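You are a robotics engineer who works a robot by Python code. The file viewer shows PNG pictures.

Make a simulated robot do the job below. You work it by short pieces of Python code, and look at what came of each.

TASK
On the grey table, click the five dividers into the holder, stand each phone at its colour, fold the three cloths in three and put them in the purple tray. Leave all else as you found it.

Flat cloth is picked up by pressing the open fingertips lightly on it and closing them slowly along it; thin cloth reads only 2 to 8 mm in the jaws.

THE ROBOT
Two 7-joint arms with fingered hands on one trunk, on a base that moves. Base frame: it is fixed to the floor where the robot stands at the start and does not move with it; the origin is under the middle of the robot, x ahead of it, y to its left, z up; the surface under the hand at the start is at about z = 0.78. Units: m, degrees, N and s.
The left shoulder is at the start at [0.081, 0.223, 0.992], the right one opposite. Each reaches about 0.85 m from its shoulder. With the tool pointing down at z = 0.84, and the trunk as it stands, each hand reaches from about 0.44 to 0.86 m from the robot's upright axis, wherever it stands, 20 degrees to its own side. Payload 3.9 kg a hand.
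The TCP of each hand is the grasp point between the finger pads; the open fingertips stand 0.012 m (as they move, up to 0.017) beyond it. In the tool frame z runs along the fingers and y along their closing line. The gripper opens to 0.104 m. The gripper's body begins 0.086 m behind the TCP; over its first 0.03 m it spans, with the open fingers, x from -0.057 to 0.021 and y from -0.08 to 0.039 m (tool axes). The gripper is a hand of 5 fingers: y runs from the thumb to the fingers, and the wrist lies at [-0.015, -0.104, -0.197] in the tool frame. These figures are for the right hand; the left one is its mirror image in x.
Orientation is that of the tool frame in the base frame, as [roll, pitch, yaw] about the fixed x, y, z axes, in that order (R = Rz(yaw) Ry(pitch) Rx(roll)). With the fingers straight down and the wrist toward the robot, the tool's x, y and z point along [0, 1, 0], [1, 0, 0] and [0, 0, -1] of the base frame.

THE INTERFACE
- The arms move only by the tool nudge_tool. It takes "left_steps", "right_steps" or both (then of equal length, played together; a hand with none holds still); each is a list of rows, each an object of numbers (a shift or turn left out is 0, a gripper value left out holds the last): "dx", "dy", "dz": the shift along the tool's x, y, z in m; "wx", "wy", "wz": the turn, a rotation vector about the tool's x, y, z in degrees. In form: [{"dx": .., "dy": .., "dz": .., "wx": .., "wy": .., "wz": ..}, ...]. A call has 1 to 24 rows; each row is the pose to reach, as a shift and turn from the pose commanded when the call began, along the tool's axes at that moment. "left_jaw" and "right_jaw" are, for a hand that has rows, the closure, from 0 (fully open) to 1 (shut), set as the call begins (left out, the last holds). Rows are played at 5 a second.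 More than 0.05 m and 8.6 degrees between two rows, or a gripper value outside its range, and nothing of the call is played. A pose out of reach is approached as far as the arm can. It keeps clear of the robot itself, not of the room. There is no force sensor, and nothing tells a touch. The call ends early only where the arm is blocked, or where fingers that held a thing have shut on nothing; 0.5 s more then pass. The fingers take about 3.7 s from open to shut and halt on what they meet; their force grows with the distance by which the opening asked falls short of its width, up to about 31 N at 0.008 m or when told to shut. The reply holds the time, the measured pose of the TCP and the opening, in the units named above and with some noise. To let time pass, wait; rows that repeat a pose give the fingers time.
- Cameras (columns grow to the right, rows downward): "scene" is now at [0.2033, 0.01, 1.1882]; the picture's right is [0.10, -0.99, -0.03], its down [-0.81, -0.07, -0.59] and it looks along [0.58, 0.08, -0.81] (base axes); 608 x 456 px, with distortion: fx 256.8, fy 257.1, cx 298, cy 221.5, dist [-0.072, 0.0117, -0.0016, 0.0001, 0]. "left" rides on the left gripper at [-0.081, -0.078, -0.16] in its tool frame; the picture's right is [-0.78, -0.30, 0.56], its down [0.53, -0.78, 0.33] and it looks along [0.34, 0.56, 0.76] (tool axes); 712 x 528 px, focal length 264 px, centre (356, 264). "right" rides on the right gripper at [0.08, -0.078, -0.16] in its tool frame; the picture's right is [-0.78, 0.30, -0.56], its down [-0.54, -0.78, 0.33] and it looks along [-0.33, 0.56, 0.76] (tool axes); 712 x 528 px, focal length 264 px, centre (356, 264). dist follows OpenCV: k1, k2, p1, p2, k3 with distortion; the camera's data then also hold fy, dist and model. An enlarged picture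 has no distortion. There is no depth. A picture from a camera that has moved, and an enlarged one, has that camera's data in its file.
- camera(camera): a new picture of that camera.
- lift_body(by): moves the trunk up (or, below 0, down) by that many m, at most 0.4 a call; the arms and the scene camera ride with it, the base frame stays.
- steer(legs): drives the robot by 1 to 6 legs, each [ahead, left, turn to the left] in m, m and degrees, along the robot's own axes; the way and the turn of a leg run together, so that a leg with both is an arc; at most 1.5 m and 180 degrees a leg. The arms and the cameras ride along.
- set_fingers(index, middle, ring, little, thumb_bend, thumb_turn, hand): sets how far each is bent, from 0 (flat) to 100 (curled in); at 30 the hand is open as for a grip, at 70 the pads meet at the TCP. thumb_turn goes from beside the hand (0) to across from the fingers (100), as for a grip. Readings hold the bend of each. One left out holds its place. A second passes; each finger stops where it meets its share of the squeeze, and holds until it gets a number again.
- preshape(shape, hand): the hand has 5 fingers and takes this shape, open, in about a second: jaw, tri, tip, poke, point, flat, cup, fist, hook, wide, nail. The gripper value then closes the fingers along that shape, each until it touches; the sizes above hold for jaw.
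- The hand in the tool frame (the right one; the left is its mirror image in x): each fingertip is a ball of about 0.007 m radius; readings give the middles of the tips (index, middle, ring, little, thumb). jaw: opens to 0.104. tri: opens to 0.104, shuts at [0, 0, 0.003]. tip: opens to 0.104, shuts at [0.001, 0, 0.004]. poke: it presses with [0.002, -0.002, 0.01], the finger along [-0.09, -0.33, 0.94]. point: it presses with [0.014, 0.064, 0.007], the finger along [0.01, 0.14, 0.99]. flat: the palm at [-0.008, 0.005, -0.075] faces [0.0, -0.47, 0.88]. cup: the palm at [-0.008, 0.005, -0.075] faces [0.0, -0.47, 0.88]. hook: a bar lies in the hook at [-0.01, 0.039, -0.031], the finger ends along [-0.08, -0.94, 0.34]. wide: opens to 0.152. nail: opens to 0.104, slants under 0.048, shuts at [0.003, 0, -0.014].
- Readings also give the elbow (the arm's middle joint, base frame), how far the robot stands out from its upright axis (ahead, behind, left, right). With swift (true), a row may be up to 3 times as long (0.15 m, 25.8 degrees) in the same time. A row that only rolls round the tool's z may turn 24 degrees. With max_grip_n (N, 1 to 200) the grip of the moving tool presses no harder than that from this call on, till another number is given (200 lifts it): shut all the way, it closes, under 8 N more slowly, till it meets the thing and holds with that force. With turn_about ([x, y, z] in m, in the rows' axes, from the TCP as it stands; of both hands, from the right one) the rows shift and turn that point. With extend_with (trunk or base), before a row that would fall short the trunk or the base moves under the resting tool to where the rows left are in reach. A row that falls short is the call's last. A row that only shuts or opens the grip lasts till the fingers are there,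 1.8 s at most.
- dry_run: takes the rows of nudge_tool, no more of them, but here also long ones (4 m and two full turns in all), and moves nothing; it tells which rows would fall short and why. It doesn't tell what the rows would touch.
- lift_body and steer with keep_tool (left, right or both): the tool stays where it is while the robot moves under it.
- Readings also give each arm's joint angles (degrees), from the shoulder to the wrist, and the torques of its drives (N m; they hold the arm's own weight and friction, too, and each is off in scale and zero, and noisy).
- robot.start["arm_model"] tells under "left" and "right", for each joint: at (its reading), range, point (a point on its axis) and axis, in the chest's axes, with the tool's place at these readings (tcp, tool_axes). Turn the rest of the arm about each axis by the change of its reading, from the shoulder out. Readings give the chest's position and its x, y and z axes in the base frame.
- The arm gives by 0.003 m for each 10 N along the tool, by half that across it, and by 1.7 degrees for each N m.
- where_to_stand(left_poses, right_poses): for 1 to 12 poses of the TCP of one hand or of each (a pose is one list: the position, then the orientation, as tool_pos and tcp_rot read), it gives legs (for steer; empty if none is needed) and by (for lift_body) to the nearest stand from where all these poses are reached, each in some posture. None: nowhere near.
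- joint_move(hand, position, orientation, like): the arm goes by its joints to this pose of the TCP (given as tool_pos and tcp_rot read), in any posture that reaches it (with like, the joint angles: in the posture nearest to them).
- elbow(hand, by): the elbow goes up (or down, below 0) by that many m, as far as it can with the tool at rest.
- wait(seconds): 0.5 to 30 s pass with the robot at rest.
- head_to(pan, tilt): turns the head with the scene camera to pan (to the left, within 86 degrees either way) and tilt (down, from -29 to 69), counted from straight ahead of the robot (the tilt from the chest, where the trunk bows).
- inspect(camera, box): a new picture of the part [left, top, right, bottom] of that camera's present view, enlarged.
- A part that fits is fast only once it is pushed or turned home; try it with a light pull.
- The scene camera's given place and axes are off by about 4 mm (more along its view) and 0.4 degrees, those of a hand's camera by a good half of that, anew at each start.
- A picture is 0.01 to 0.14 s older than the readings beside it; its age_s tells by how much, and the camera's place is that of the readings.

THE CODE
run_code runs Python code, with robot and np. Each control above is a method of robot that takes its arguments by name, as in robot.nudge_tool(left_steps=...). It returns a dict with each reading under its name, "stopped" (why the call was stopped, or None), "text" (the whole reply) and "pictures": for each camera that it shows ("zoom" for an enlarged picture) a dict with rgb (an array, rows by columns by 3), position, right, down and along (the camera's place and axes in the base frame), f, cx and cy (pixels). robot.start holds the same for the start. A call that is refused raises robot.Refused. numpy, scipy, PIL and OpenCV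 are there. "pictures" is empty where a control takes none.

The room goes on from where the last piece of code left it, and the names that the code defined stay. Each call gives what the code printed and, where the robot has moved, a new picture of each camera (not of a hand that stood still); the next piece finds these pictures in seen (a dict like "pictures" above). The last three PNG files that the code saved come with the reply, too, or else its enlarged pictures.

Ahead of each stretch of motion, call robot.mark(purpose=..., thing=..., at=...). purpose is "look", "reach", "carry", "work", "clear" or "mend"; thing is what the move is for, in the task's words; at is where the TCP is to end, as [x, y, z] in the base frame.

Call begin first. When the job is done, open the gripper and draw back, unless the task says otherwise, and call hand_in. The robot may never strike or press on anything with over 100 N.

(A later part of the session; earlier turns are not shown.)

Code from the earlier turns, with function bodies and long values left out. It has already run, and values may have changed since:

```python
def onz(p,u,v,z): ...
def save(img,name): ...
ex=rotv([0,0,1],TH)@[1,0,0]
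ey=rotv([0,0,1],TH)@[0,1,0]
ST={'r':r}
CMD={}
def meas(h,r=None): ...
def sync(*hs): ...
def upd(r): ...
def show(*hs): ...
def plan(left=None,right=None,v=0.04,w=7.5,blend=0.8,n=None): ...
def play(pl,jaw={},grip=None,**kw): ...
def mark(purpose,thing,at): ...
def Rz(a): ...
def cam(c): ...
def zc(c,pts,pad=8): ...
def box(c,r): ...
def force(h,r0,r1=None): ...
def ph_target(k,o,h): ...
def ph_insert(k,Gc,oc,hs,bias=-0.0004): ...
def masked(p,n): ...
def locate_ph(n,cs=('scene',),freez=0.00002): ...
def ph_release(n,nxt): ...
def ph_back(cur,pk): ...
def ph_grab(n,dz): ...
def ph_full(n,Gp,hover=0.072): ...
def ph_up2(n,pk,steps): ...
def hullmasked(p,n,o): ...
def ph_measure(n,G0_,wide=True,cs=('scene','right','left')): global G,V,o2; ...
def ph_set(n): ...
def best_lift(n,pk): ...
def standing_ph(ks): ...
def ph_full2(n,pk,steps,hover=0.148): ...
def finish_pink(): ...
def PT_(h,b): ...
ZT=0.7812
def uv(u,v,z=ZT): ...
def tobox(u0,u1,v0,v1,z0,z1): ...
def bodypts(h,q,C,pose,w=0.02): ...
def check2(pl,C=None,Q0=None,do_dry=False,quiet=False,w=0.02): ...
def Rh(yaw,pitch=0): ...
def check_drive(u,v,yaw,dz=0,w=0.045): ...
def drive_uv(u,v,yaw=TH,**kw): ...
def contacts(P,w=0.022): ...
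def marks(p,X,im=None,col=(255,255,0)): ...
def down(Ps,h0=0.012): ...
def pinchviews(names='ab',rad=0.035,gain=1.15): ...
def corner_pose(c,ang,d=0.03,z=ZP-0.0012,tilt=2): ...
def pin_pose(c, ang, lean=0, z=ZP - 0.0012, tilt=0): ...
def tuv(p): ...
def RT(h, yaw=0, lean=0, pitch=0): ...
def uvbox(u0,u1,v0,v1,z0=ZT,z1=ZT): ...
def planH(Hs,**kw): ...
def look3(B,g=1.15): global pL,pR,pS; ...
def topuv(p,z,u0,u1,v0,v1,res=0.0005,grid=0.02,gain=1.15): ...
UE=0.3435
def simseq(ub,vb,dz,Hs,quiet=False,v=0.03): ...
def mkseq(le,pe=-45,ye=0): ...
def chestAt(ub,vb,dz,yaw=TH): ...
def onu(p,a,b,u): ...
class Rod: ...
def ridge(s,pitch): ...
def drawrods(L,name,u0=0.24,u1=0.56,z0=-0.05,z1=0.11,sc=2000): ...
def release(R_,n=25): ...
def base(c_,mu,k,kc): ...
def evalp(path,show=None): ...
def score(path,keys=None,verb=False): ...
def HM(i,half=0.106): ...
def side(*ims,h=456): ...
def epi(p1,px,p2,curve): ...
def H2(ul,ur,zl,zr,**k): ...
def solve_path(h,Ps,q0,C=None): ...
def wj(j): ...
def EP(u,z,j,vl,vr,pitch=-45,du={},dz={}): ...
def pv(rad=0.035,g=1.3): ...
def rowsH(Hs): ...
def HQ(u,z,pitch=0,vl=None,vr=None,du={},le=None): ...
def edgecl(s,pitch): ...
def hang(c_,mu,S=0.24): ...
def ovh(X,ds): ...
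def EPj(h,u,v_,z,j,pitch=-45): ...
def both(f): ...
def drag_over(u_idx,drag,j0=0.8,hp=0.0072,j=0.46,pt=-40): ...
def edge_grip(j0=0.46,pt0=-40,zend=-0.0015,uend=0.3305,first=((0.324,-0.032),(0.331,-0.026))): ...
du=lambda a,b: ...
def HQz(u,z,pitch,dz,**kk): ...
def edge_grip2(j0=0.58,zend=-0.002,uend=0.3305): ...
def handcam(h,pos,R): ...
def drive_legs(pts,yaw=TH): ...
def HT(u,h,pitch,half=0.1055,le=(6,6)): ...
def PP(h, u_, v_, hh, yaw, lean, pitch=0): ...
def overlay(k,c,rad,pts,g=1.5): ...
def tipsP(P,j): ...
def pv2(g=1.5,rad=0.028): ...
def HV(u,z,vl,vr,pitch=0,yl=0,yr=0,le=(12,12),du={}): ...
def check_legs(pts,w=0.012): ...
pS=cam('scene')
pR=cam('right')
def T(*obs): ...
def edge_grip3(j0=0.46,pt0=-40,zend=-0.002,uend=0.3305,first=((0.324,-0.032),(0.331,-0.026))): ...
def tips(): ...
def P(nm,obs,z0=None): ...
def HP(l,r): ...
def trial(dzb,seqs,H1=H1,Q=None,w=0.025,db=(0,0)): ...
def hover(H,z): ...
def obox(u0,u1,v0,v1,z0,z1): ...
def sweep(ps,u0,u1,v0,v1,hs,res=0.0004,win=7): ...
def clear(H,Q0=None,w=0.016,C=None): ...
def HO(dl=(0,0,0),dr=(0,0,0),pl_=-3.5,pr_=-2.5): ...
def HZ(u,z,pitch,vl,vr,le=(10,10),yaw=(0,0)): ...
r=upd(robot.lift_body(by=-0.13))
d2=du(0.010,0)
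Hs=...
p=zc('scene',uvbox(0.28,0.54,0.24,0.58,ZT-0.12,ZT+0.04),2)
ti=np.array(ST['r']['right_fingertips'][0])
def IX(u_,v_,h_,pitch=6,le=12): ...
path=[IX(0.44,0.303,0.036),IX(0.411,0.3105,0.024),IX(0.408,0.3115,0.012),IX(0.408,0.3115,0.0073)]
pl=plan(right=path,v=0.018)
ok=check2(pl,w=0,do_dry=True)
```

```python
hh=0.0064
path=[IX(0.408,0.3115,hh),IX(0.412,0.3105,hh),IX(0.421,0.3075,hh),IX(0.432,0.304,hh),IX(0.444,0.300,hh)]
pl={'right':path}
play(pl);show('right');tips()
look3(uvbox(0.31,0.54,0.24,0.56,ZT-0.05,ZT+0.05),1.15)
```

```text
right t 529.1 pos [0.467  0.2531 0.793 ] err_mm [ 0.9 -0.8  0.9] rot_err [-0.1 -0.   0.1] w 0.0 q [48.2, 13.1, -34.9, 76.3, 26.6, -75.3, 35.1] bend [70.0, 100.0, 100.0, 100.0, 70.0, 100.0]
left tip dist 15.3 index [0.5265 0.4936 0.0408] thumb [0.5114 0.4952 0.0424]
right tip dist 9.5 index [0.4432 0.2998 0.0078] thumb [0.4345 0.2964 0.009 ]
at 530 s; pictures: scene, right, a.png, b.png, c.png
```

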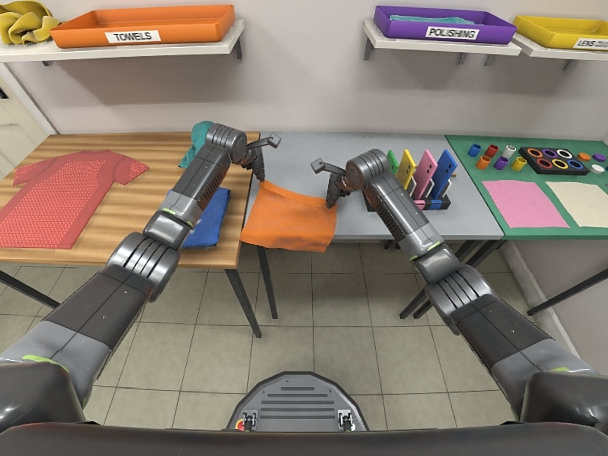

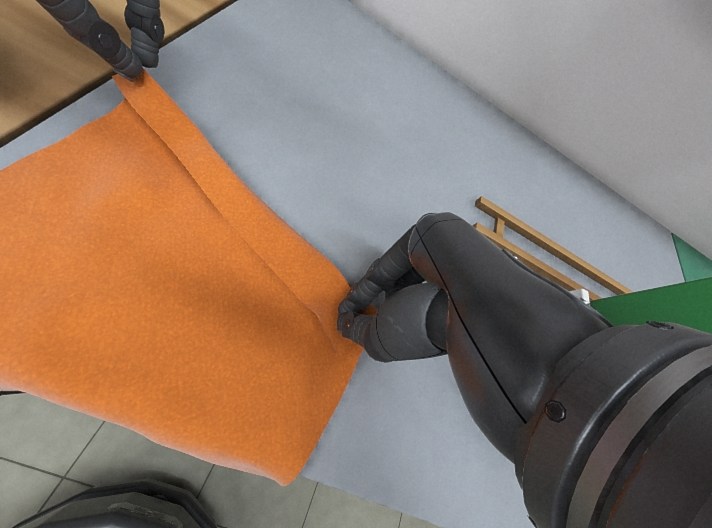

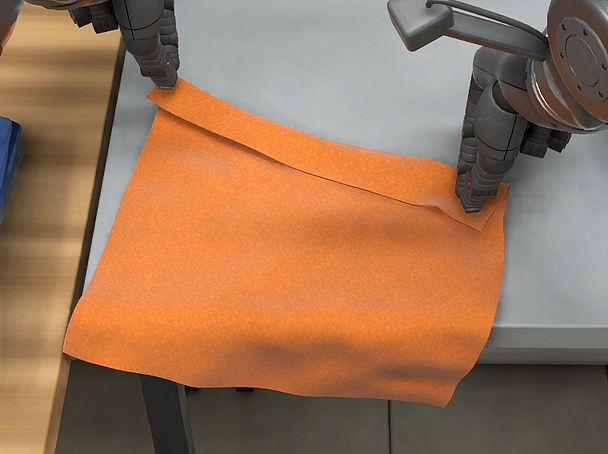

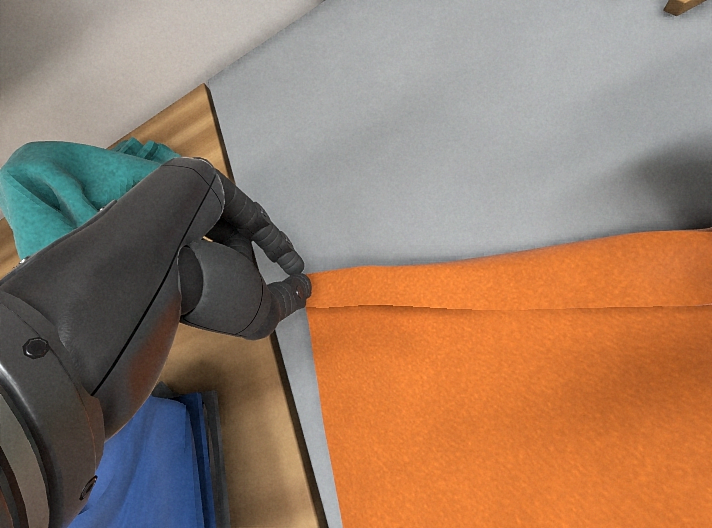

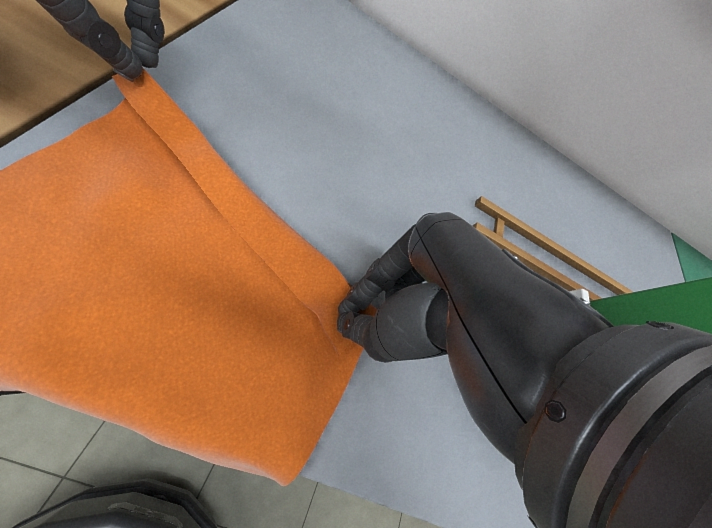

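```python
pr=[IX(u_,v_,hh) for u_,v_ in ((0.451,0.2975),(0.461,0.294),(0.472,0.290),(0.483,0.286),(0.493,0.283),(0.501,0.281))]
L0=CMD['left'];plf=[(L0[0]+f*(-0.007*ey),L0[1]) for f in (0.1,0.3,0.5,0.7,0.9,1)]
pl={'left':plf,'right':pr}
print(check2(pl,w=0))
play(pl);show();tips()
look3(uvbox(0.31,0.54,0.24,0.53,ZT-0.03,ZT+0.05),1.15)
```

```text
left 6 ok True margin 31 q [ 59   8 -33  56  25 -65  26] elbow [0.2  0.63 0.97] {'sweater': 30}
right 6 ok True margin 32 q [ 57   9 -34  56  30 -67  27] elbow [0.14 0.11 0.96] {'holder': 11}
 hands apart 58
True
left t 531.2 pos [0.5654 0.4377 0.8246] err_mm [-0.3  0.3  0.2] rot_err [ 0.1 -0.1  0.1] w 0.0066 q [58.6, 8.2, -33.1, 57.6, 25.1, -65.7, 27.1] bend [71.0, 100.0, 100.0, 100.0, 67.0, 100.0]
right t 531.2 pos [0.5217 0.2289 0.793 ] err_mm [ 0.7 -0.6  0.9] rot_err [-0.1 -0.1  0.2] w 0.0 q [56.5, 9.7, -33.5, 57.3, 29.7, -67.9, 26.8] bend [70.0, 100.0, 100.0, 100.0, 70.0, 100.0]
left tip dist 15.3 index [0.5266 0.487  0.0408] thumb [0.5115 0.4885 0.0424]
right tip dist 9.5 index [0.4999 0.281  0.0078] thumb [0.4912 0.2775 0.009 ]
at 532 s; pictures: scene, right, left, a.png, b.png, c.png
```

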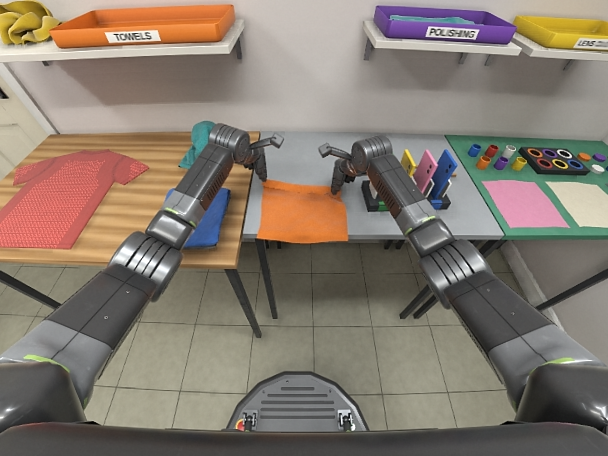

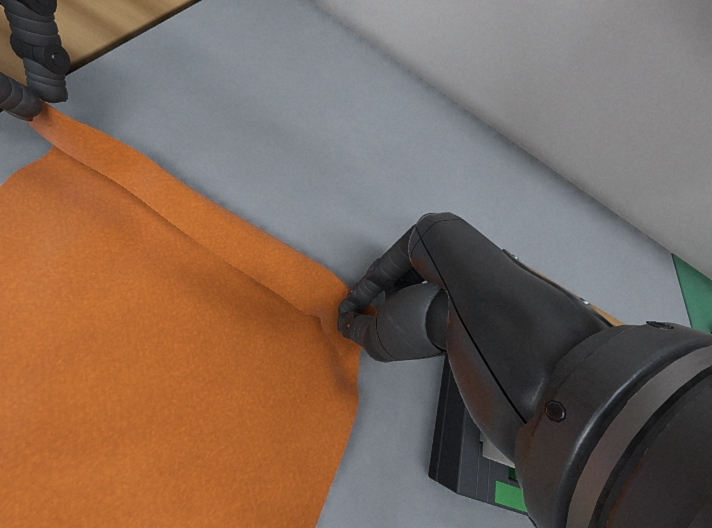

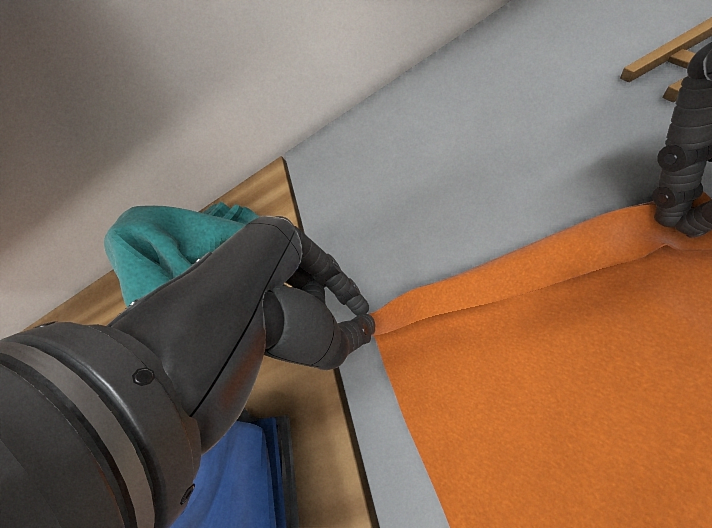

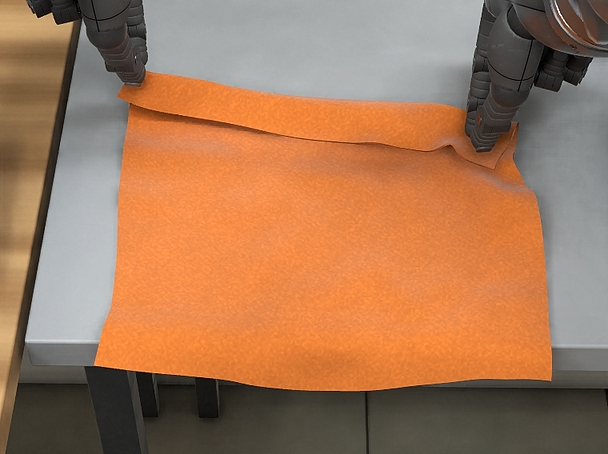

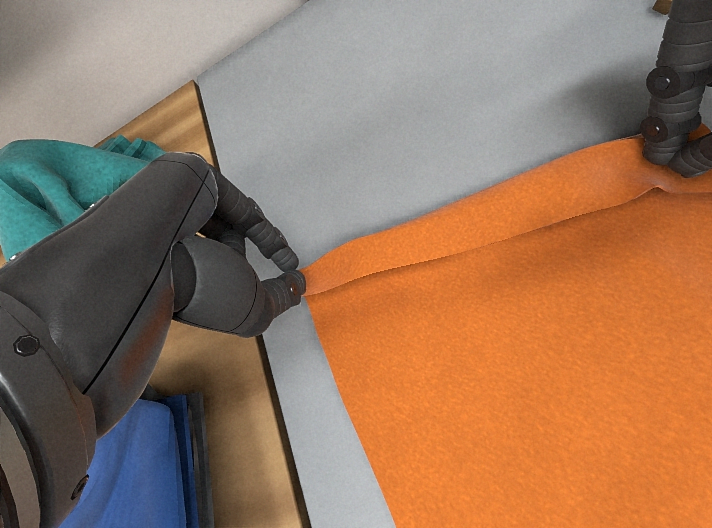

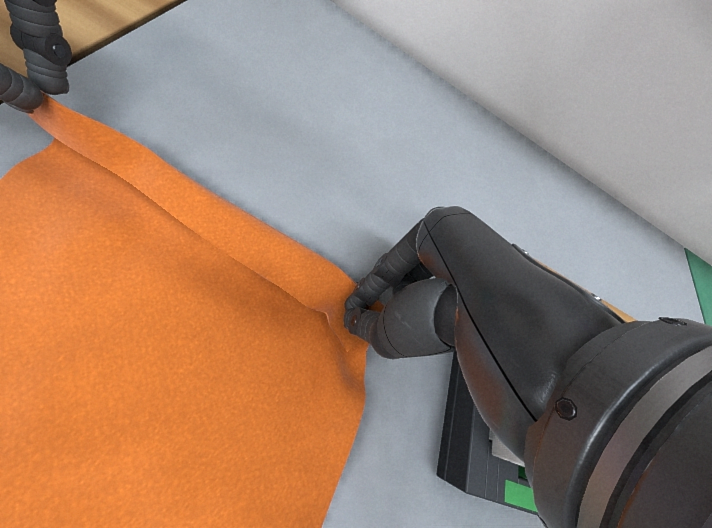

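```python
for px in ((94,365),(125,370),(200,378),(340,391),(450,382),(525,380),(551,381),(103,341),(552,347)):
    X=tuv(onz(pS,*px,ZT+0.002));print(px,np.round(X,4),'overhang~',round((UE-X[0])/1.15,4))
```

```text
(94, 365) [0.3265 0.4978 0.7832] overhang~ 0.0148
(125, 370) [0.3234 0.481  0.7832] overhang~ 0.0175
(200, 378) [0.3185 0.441  0.7832] overhang~ 0.0217
(340, 391) [0.3108 0.3671 0.7832] overhang~ 0.0285
(450, 382) [0.3169 0.309  0.7832] overhang~ 0.0232
(525, 380) [0.3184 0.2693 0.7832] overhang~ 0.0218
(551, 381) [0.3179 0.2556 0.7832] overhang~ 0.0223
(103, 341) [0.3424 0.4946 0.7832] overhang~ 0.001
(552, 347) [0.3401 0.2525 0.7832] overhang~ 0.003
at 532 s; pictures: none, as the robot has not moved
```

```python
L0=CMD['left'];R0=CMD['right']
rl=[(L0[0]+np.array([0,0,dz_])+du_*ex,L0[1]) for du_,dz_ in ((-0.002,-0.004),(-0.003,-0.005),(-0.003,-0.003),(-0.003,0.003),(-0.004,0.011))]
rr_=[(R0[0]+np.array([0,0,dz_]),R0[1]) for dz_ in (0,0.0,0.003,0.014,0.03)]
mark('clear','orange cloth',rr_[-1][0])
plr={'left':rl,'right':rr_};print(check2(plr,w=0.012))
# the right fingertip keeps the cloth pinned while the left opens
play({'left':rl,'right':rr_},jaw={'left':0.72})
show()
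LE={'left':8,'right':16};V={'left':0.485,'right':0.268};VL,VR=0.486,0.272
Hs=[HQ(0.48,0.066,-3,le={'left':10,'right':12}),HQ(0.38,0.068,-18,le={'left':9,'right':14}),both(lambda h:EPj(h,0.297,V[h],0.035,0.58,-40)),both(lambda h:EPj(h,0.286,V[h],0.010,0.58,-45)),both(lambda h:EPj(h,0.297,V[h],-0.012,0.58,-45)),both(lambda h:EPj(h,0.309,V[h],-0.029,0.58,-45))]
pl=planH(Hs,v=0.03)
ok=check2(pl,do_dry=True);print(ok)
look3(uvbox(0.31,0.54,0.24,0.53,ZT-0.03,ZT+0.05),1.15)
```

```text
left 5 ok True margin 31 q [ 59   8 -33  59  26 -67  27] elbow [0.2  0.63 0.97] {'sweater': 32}
right 5 ok True margin 32 q [ 58  10 -33  59  30 -72  28] elbow [0.15 0.1  0.96] {'holder': 11}
 hands apart 57
True
left t 532.9 pos [0.5613 0.438  0.8358] err_mm [-0.4  0.2  0.4] rot_err [ 0.1 -0.1  0.1] w 0.0301 q [58.5, 8.7, -32.8, 60.4, 25.0, -68.1, 27.8] bend [58.0, 94.0, 95.0, 96.0, 58.0, 100.0]
right t 532.9 pos [0.5216 0.2289 0.8219] err_mm [ 0.6 -0.6 -0.2] rot_err [-0.1 -0.1  0.1] w 0.0 q [58.0, 10.2, -32.9, 60.4, 29.9, -72.0, 27.7] bend [70.0, 100.0, 100.0, 100.0, 70.0, 100.0]
left 12 ok True margin 24 q [  3  18 -33 108 -50 -33  71] elbow [-0.06  0.71  0.82] {'wood': 24, 'sweater': 26}
right 12 ok True margin 24 q [ -2  17 -22 108 -32 -18  57] elbow [-0.14  0.09  0.82] {'phones': 39, 'holder': 22}
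 hands apart 58
dry 12 rows: every row is in reach
left fingertips at the last pose, as now bent (base frame): [[0.392, 0.449, 0.789], [0.34, 0.469, 0.807], [0.336, 0.487, 0.807], [0.333, 0.5, 0.81], [0.359, 0.452, 0.757]]
right fingertips at the last pose, as now bent (base frame): [[0.358, 0.236, 0.776], [0.312, 0.213, 0.812], [0.306, 0.196, 0.812], [0.303, 0.184, 0.812], [0.351, 0.234, 0.769]]
True
at 533 s; pictures: scene, right, left, a.png, b.png, c.png
```

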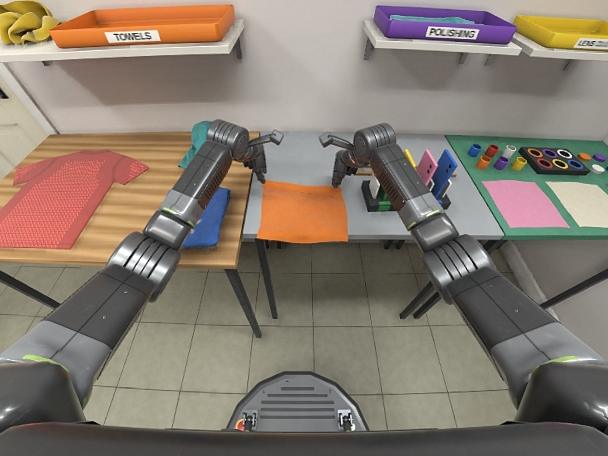

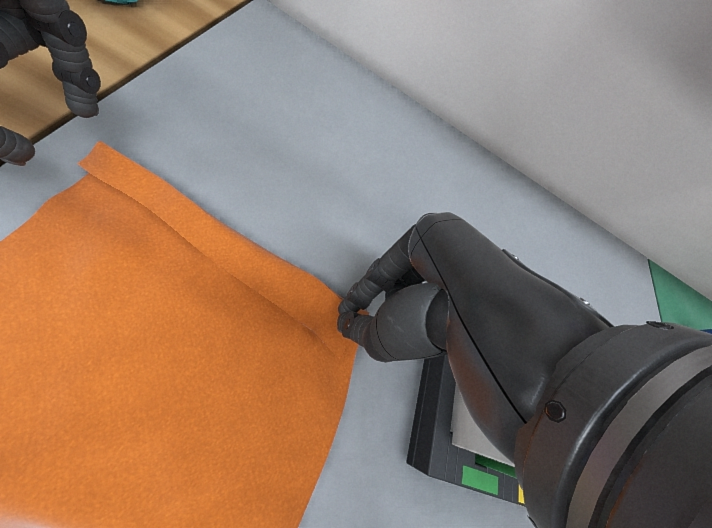

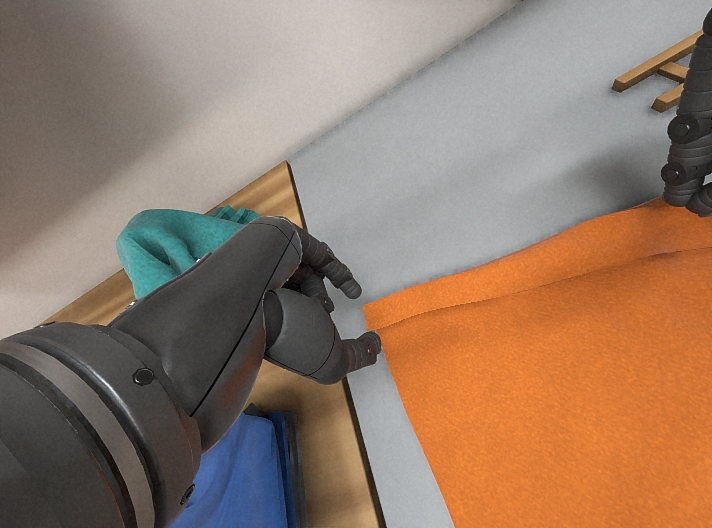

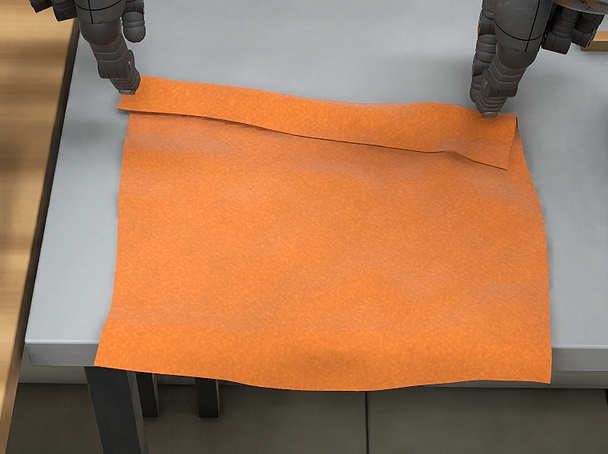

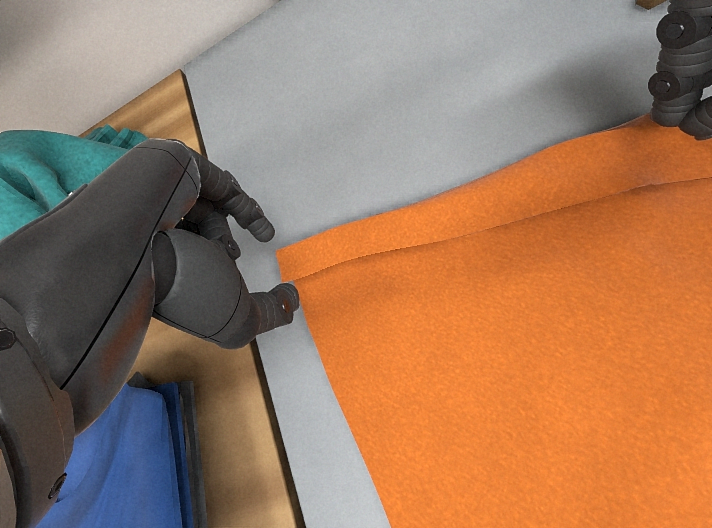

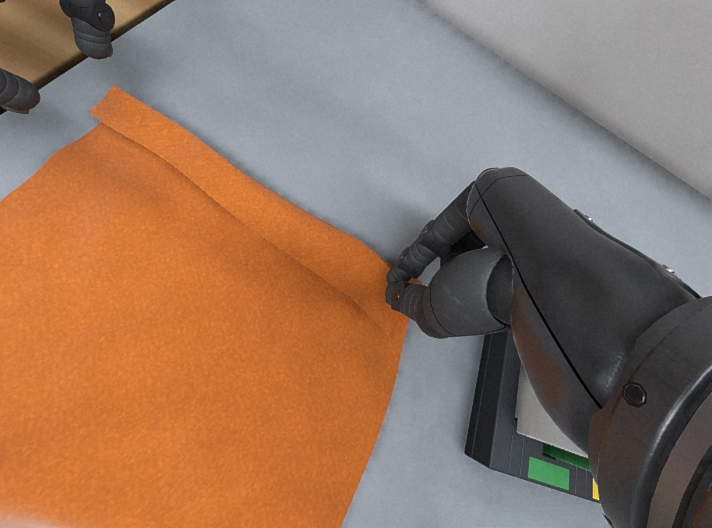

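```python
mark('reach','orange cloth',Hs[-1]['right'][0])
r=upd(robot.elbow(hand='right',by=0.08));print(r['right_elbow'],r['stopped'])
r=upd(robot.elbow(hand='left',by=0.05));print(r['left_elbow'],r['stopped'])
sync()
pl=planH(Hs,v=0.03)
ok=check2(pl,do_dry=True);print(ok)
if ok:
    play(pl,jaw={'left':0.58,'right':0.58})
    show();tips()
    pv2(1.1,0.035)
    pS=zc('scene',uvbox(0.30,0.47,0.24,0.53,ZT-0.03,ZT+0.03),2);save(np.clip(pS['rgb']*1.15,0,255),'c.png')
```

```text
[0.161, 0.043, 1.04] None
[0.217, 0.678, 1.016] None
left 12 ok True margin 24 q [ 30  38 -71 108 -49 -58 100] elbow [0.06 0.79 0.9 ] {'wood': 24, 'sweater': 26}
right 12 ok True margin 24 q [ 32  45 -74 108 -53 -50 115] elbow [-0.02 -0.05  0.92] {'phones': 39, 'holder': 22}
 hands apart 57
dry 12 rows: every row is in reach
left fingertips at the last pose, as now bent (base frame): [[0.392, 0.449, 0.789], [0.341, 0.469, 0.806], [0.336, 0.488, 0.807], [0.333, 0.5, 0.81], [0.359, 0.452, 0.758]]
right fingertips at the last pose, as now bent (base frame): [[0.358, 0.237, 0.778], [0.313, 0.215, 0.809], [0.308, 0.198, 0.81], [0.304, 0.185, 0.81], [0.348, 0.235, 0.77]]
True
left t 538.4 pos [0.373  0.4515 0.7766] err_mm [-0.4 -0.2  0.8] rot_err [-0.2  0.1 -0.1] w 0.0426 q [29.3, 37.6, -70.4, 108.3, -49.2, -58.0, 100.0] bend [53.0, 93.0, 95.0, 96.0, 54.0, 100.0]
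right t 538.4 pos [0.3517 0.2351 0.7759] err_mm [-0.8  0.6  0.2] rot_err [ 0.4  0.3 -0.2] w 0.0454 q [31.0, 44.5, -72.5, 108.2, -52.6, -50.0, 113.7] bend [53.0, 93.0, 95.0, 96.0, 52.0, 100.0]
left tip dist 58.0 index [0.3517 0.4844 0.0134] thumb [ 0.3099  0.4849 -0.0268]
right tip dist 58.7 index [0.3507 0.2679 0.0128] thumb [ 0.3079  0.2684 -0.0274]
at 538 s; pictures: scene, right, left, a.png, b.png, c.png
```

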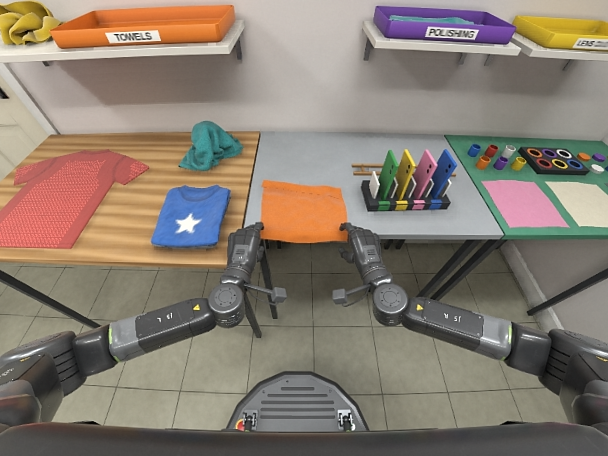

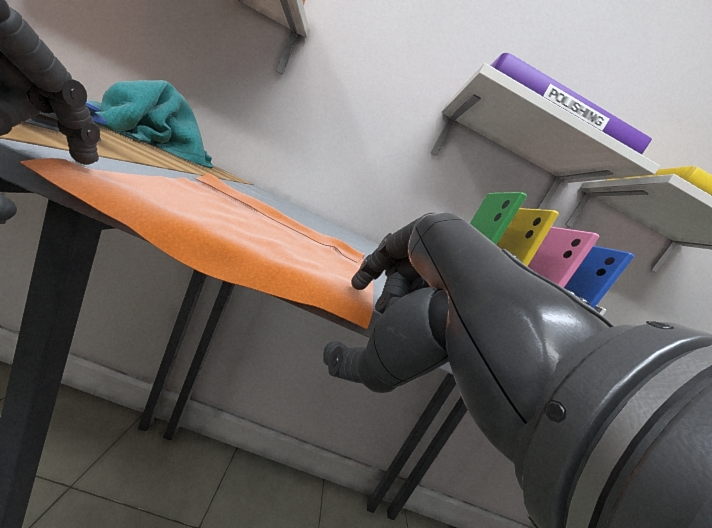

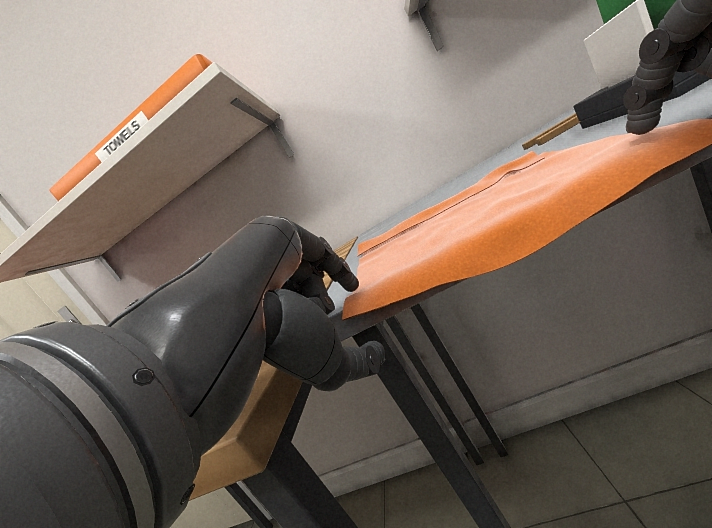

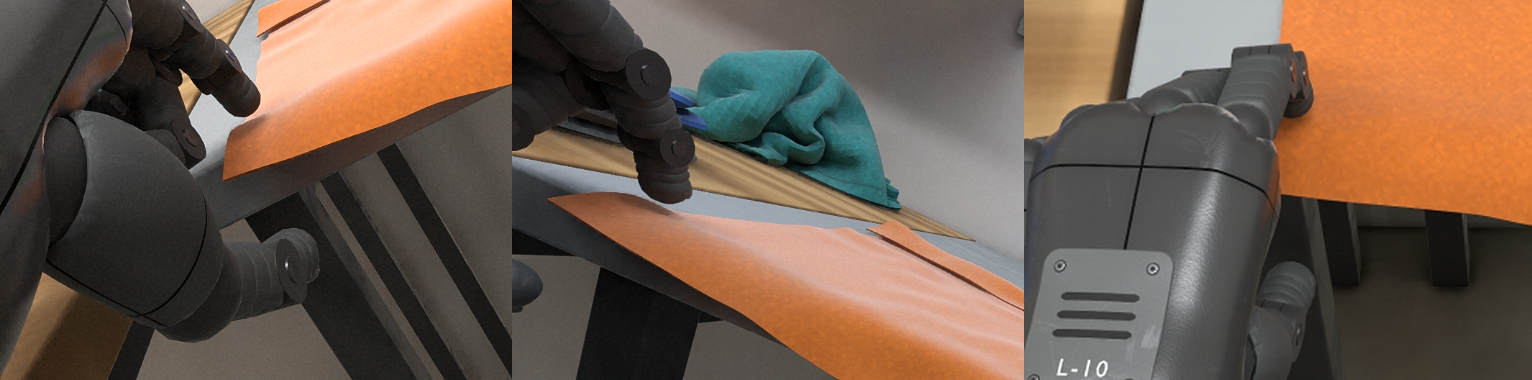

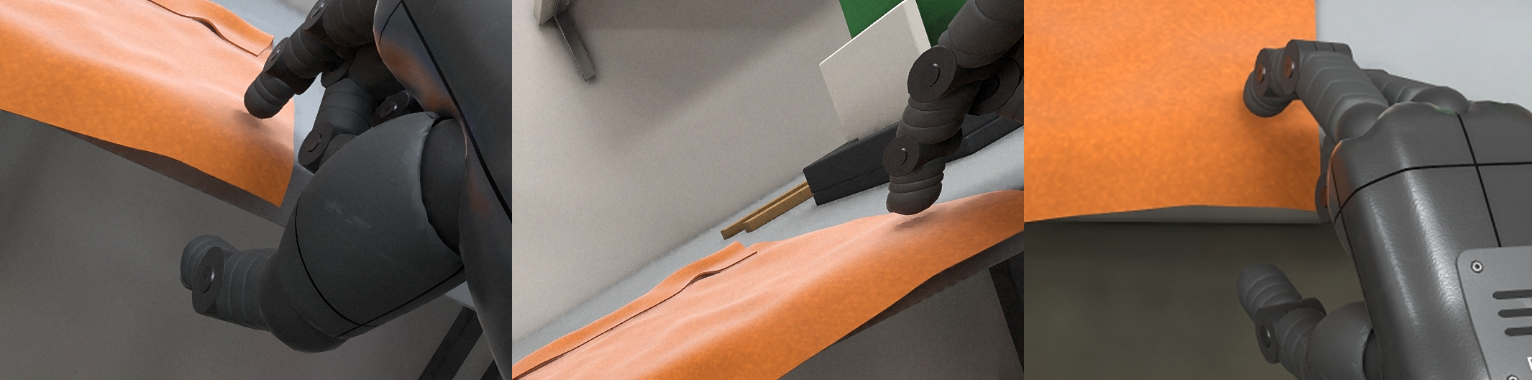

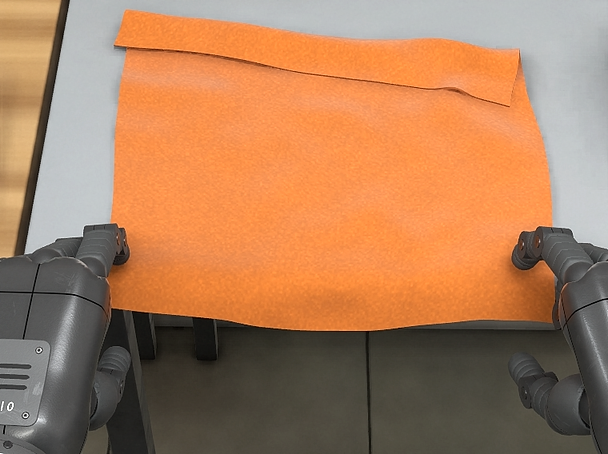

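```python
ll=cam('left');rr=cam('right')
P('BL',[(ll,343,319),(rr,22,162)])
print(np.round(tuv(onz(pS,556,319,ZT-0.012)),4))
zr=zc('right',box(meas('right')[0],0.035),2)
for px in ((112,309),(130,311),(530,320)):
    X=tuv(onz(pS,*px,ZT+0.002));print(px,np.round(X,4),'overhang~',round((UE-X[0])/1.15,4))
```

```text
BL [ 0.3333  0.4996 -0.0036] [0.0001, 0.0001]
[0.3289 0.2513 0.7692]
(112, 309) [0.3239 0.486  0.7832] overhang~ 0.0171
(130, 311) [0.3227 0.4765 0.7832] overhang~ 0.0181
(530, 320) [0.3184 0.2683 0.7832] overhang~ 0.0218
at 538 s; pictures: 1758_zoom.png
```

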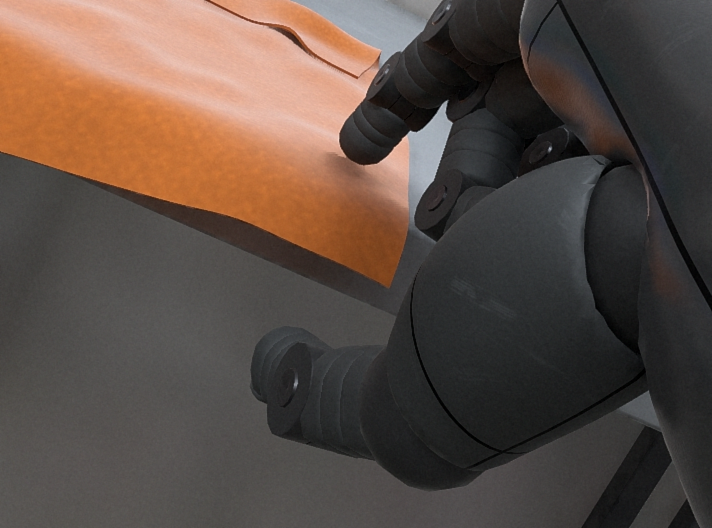

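```python
sl=[(0.322,-0.030),(0.3365,-0.0315),(0.337,-0.0345),(0.337,-0.0357),(0.334,-0.0357),(0.3295,-0.0357),(0.3295,-0.0357),(0.3315,-0.029)]
sr=[(0.313,-0.0295),(0.317,-0.030),(0.321,-0.030),(0.324,-0.030),(0.327,-0.030),(0.329,-0.0295),(0.331,-0.029),(0.332,-0.0288)]
pl={'left':[EPj('left',u_,V['left'],z_,0.58,-45) for u_,z_ in sl],'right':[EPj('right',u_,V['right'],z_,0.58,-45) for u_,z_ in sr]}
play(pl);tips()
pL=zc('left',box(meas('left')[0],0.035),2);pR=zc('right',box(meas('left')[0],0.035),2)
save(side(pL['rgb'],pR['rgb'],h=528),'a.png')
```

```text
left tip dist 58.0 index [0.3738 0.4844 0.0131] thumb [ 0.332   0.4848 -0.0271]
right tip dist 58.7 index [0.3736 0.2672 0.0138] thumb [ 0.3308  0.2677 -0.0264]
at 541 s; pictures: scene, right, left, a.png
```

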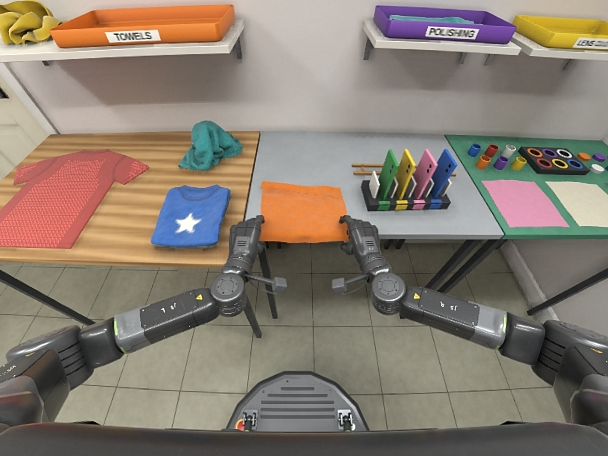

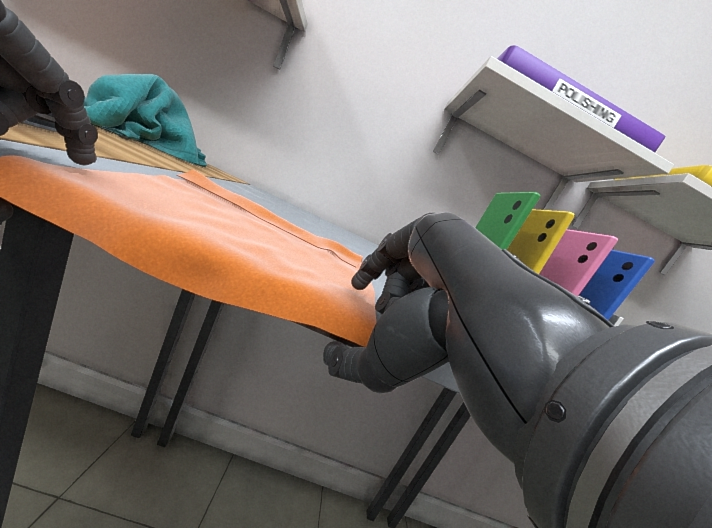

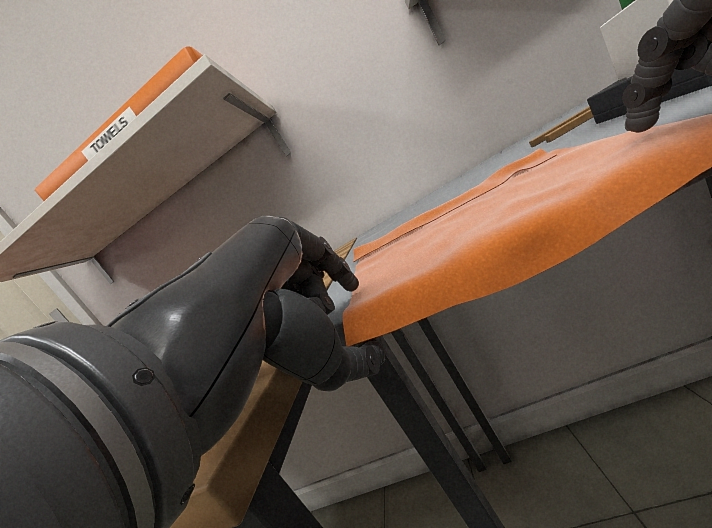

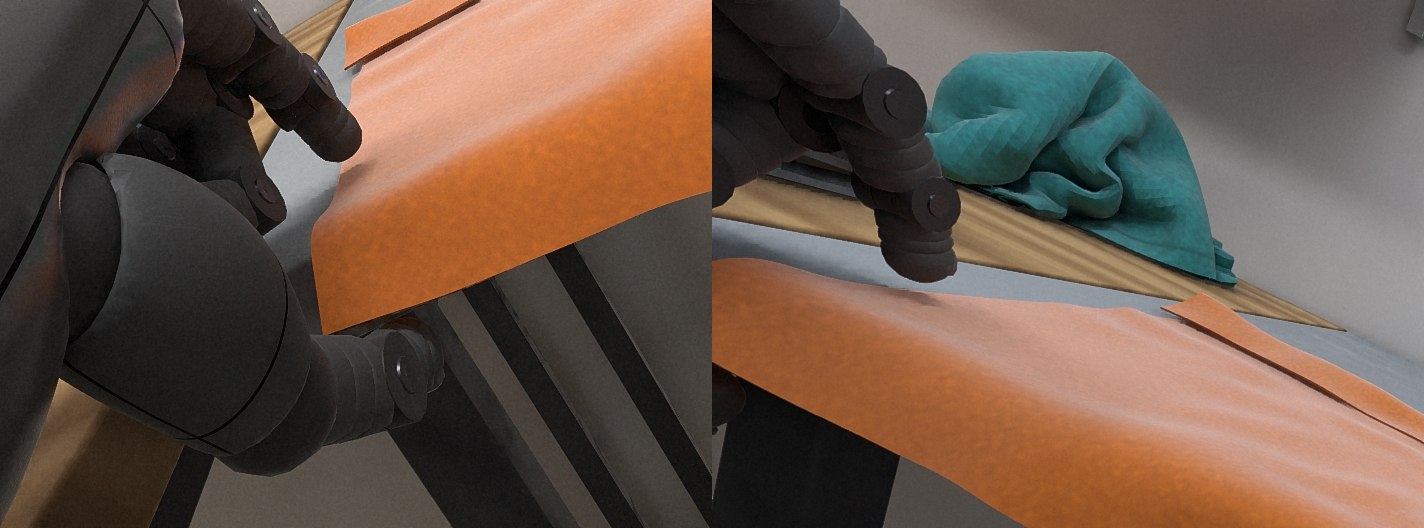

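```python
play(edge_grip2(),jaw={'left':1,'right':1},grip=7)
show();tips()
pv2(1.0,0.03)
```

```text
left t 543.3 pos [0.3803 0.4504 0.7886] err_mm [-0.2 -0.6  0.2] rot_err [-0.1  0.1 -0.1] w 0.0 q [30.6, 37.6, -69.6, 109.2, -46.6, -57.9, 97.9] bend [71.0, 93.0, 96.0, 97.0, 69.0, 100.0]
right t 543.3 pos [0.3583 0.2336 0.7895] err_mm [-1.3 -0.2  1.1] rot_err [ 0.3  0.3 -0.3] w 0.0029 q [32.9, 45.1, -72.4, 109.6, -49.5, -50.2, 111.8] bend [68.0, 93.0, 95.0, 96.0, 70.0, 100.0]
left tip dist 12.8 index [0.3362 0.4825 0.0048] thumb [ 0.329   0.4844 -0.0056]
right tip dist 16.9 index [0.3433 0.2692 0.0122] thumb [0.331  0.2673 0.0008]
at 544 s; pictures: scene, right, left, a.png, b.png
```

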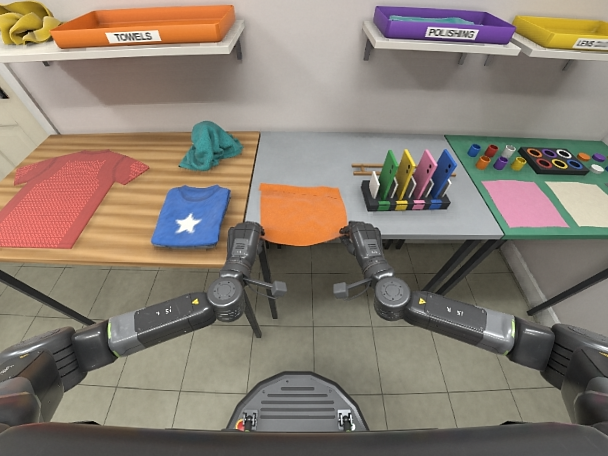

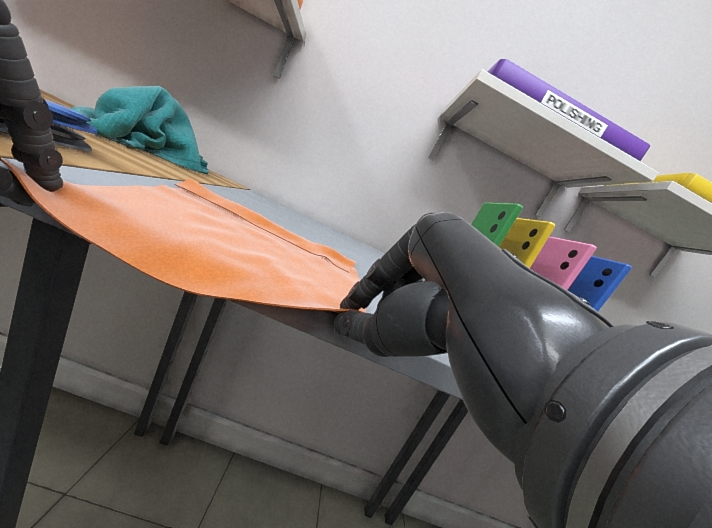

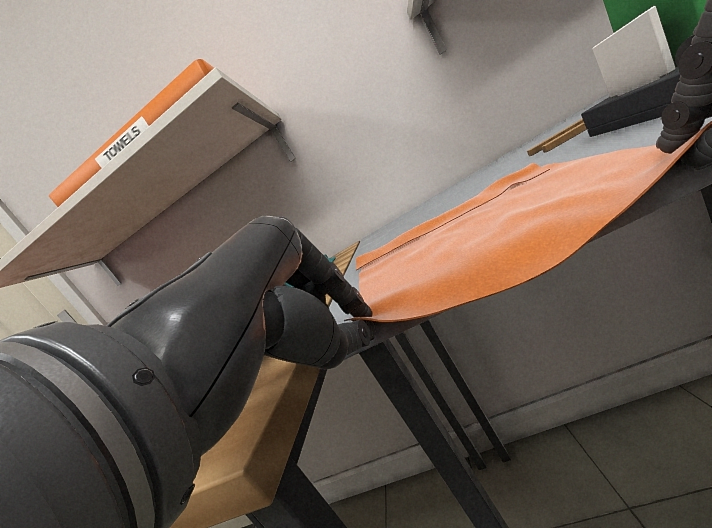

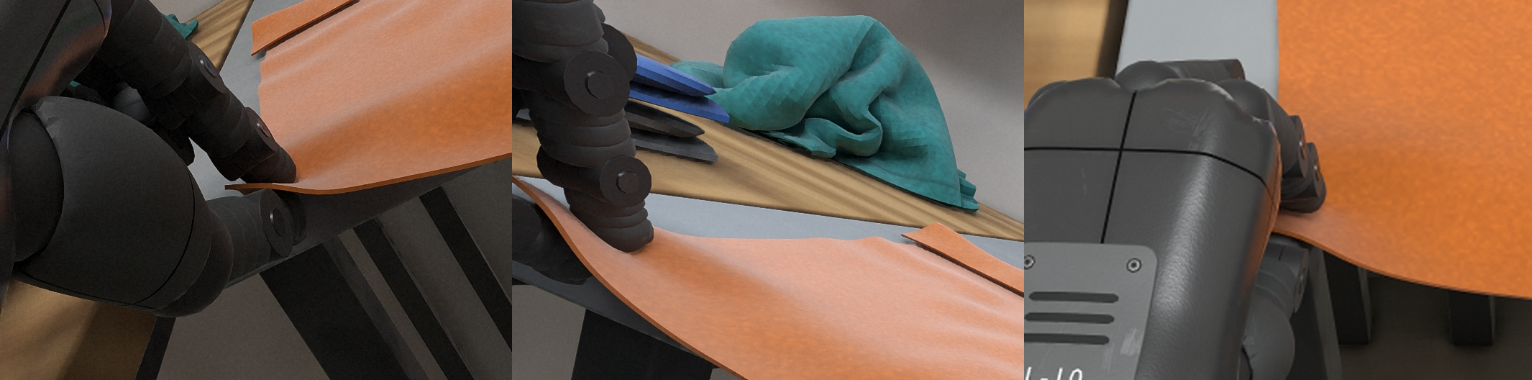

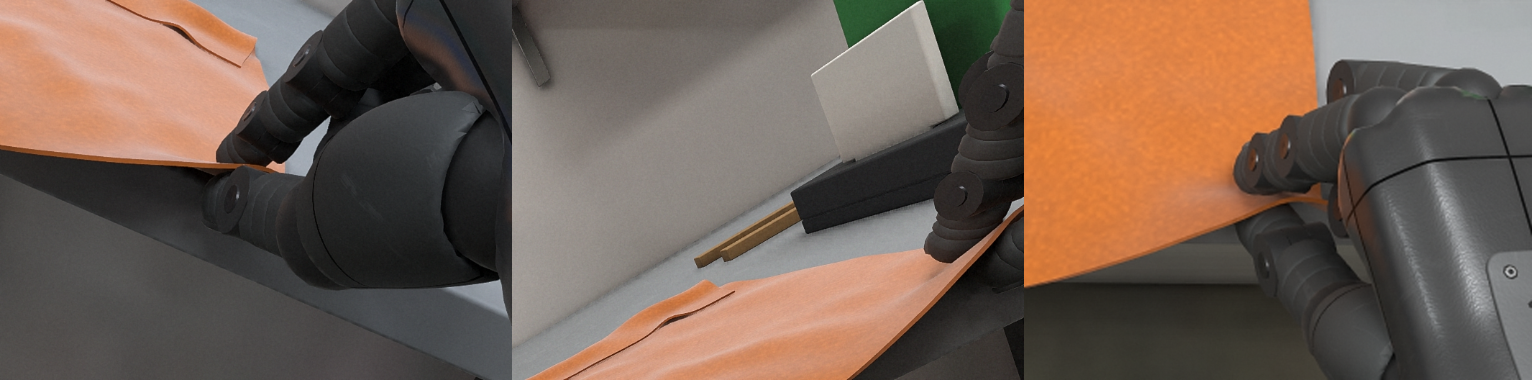

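```python
VL,VR=0.4855,0.267
Hs=[HQ(0.333,0.025,-42,le={'left':8,'right':15}),HQ(0.34,0.06,-37,le={'left':9,'right':14})]
pl=planH(Hs,v=0.025)
ok=check2(pl,w=0);print(ok)
mark('work','orange cloth',Hs[-1]['right'][0])
play(pl)
show();tips()
pv2(1.0,0.03)
```

```text
left 3 ok True margin 26 q [ 38  40 -67 118 -23 -62  85] elbow [0.09 0.8  0.93] {'sweater': 34}
right 3 ok True margin 25 q [ 43  47 -72 119 -23 -56  95] elbow [ 0.   -0.07  0.96] {}
 hands apart 67
True
left t 545.3 pos [0.385  0.4497 0.8419] err_mm [ 0.  -1.   0.7] rot_err [-0.2  0.1 -0.3] w 0.0 q [38.2, 40.3, -66.5, 118.9, -23.1, -62.6, 84.5] bend [71.0, 100.0, 100.0, 100.0, 68.0, 100.0]
right t 545.3 pos [0.3627 0.2333 0.8419] err_mm [-1.3  0.1  0.7] rot_err [ 0.2  0.1 -0. ] w 0.0 q [43.1, 48.1, -72.7, 119.7, -23.3, -56.3, 95.7] bend [67.0, 100.0, 100.0, 100.0, 70.0, 100.0]
left tip dist 9.3 index [0.3405 0.4822 0.058 ] thumb [0.334  0.4849 0.0519]
right tip dist 12.4 index [0.3457 0.2687 0.0606] thumb [0.3355 0.2679 0.0536]
at 545 s; pictures: scene, right, left, a.png, b.png
```

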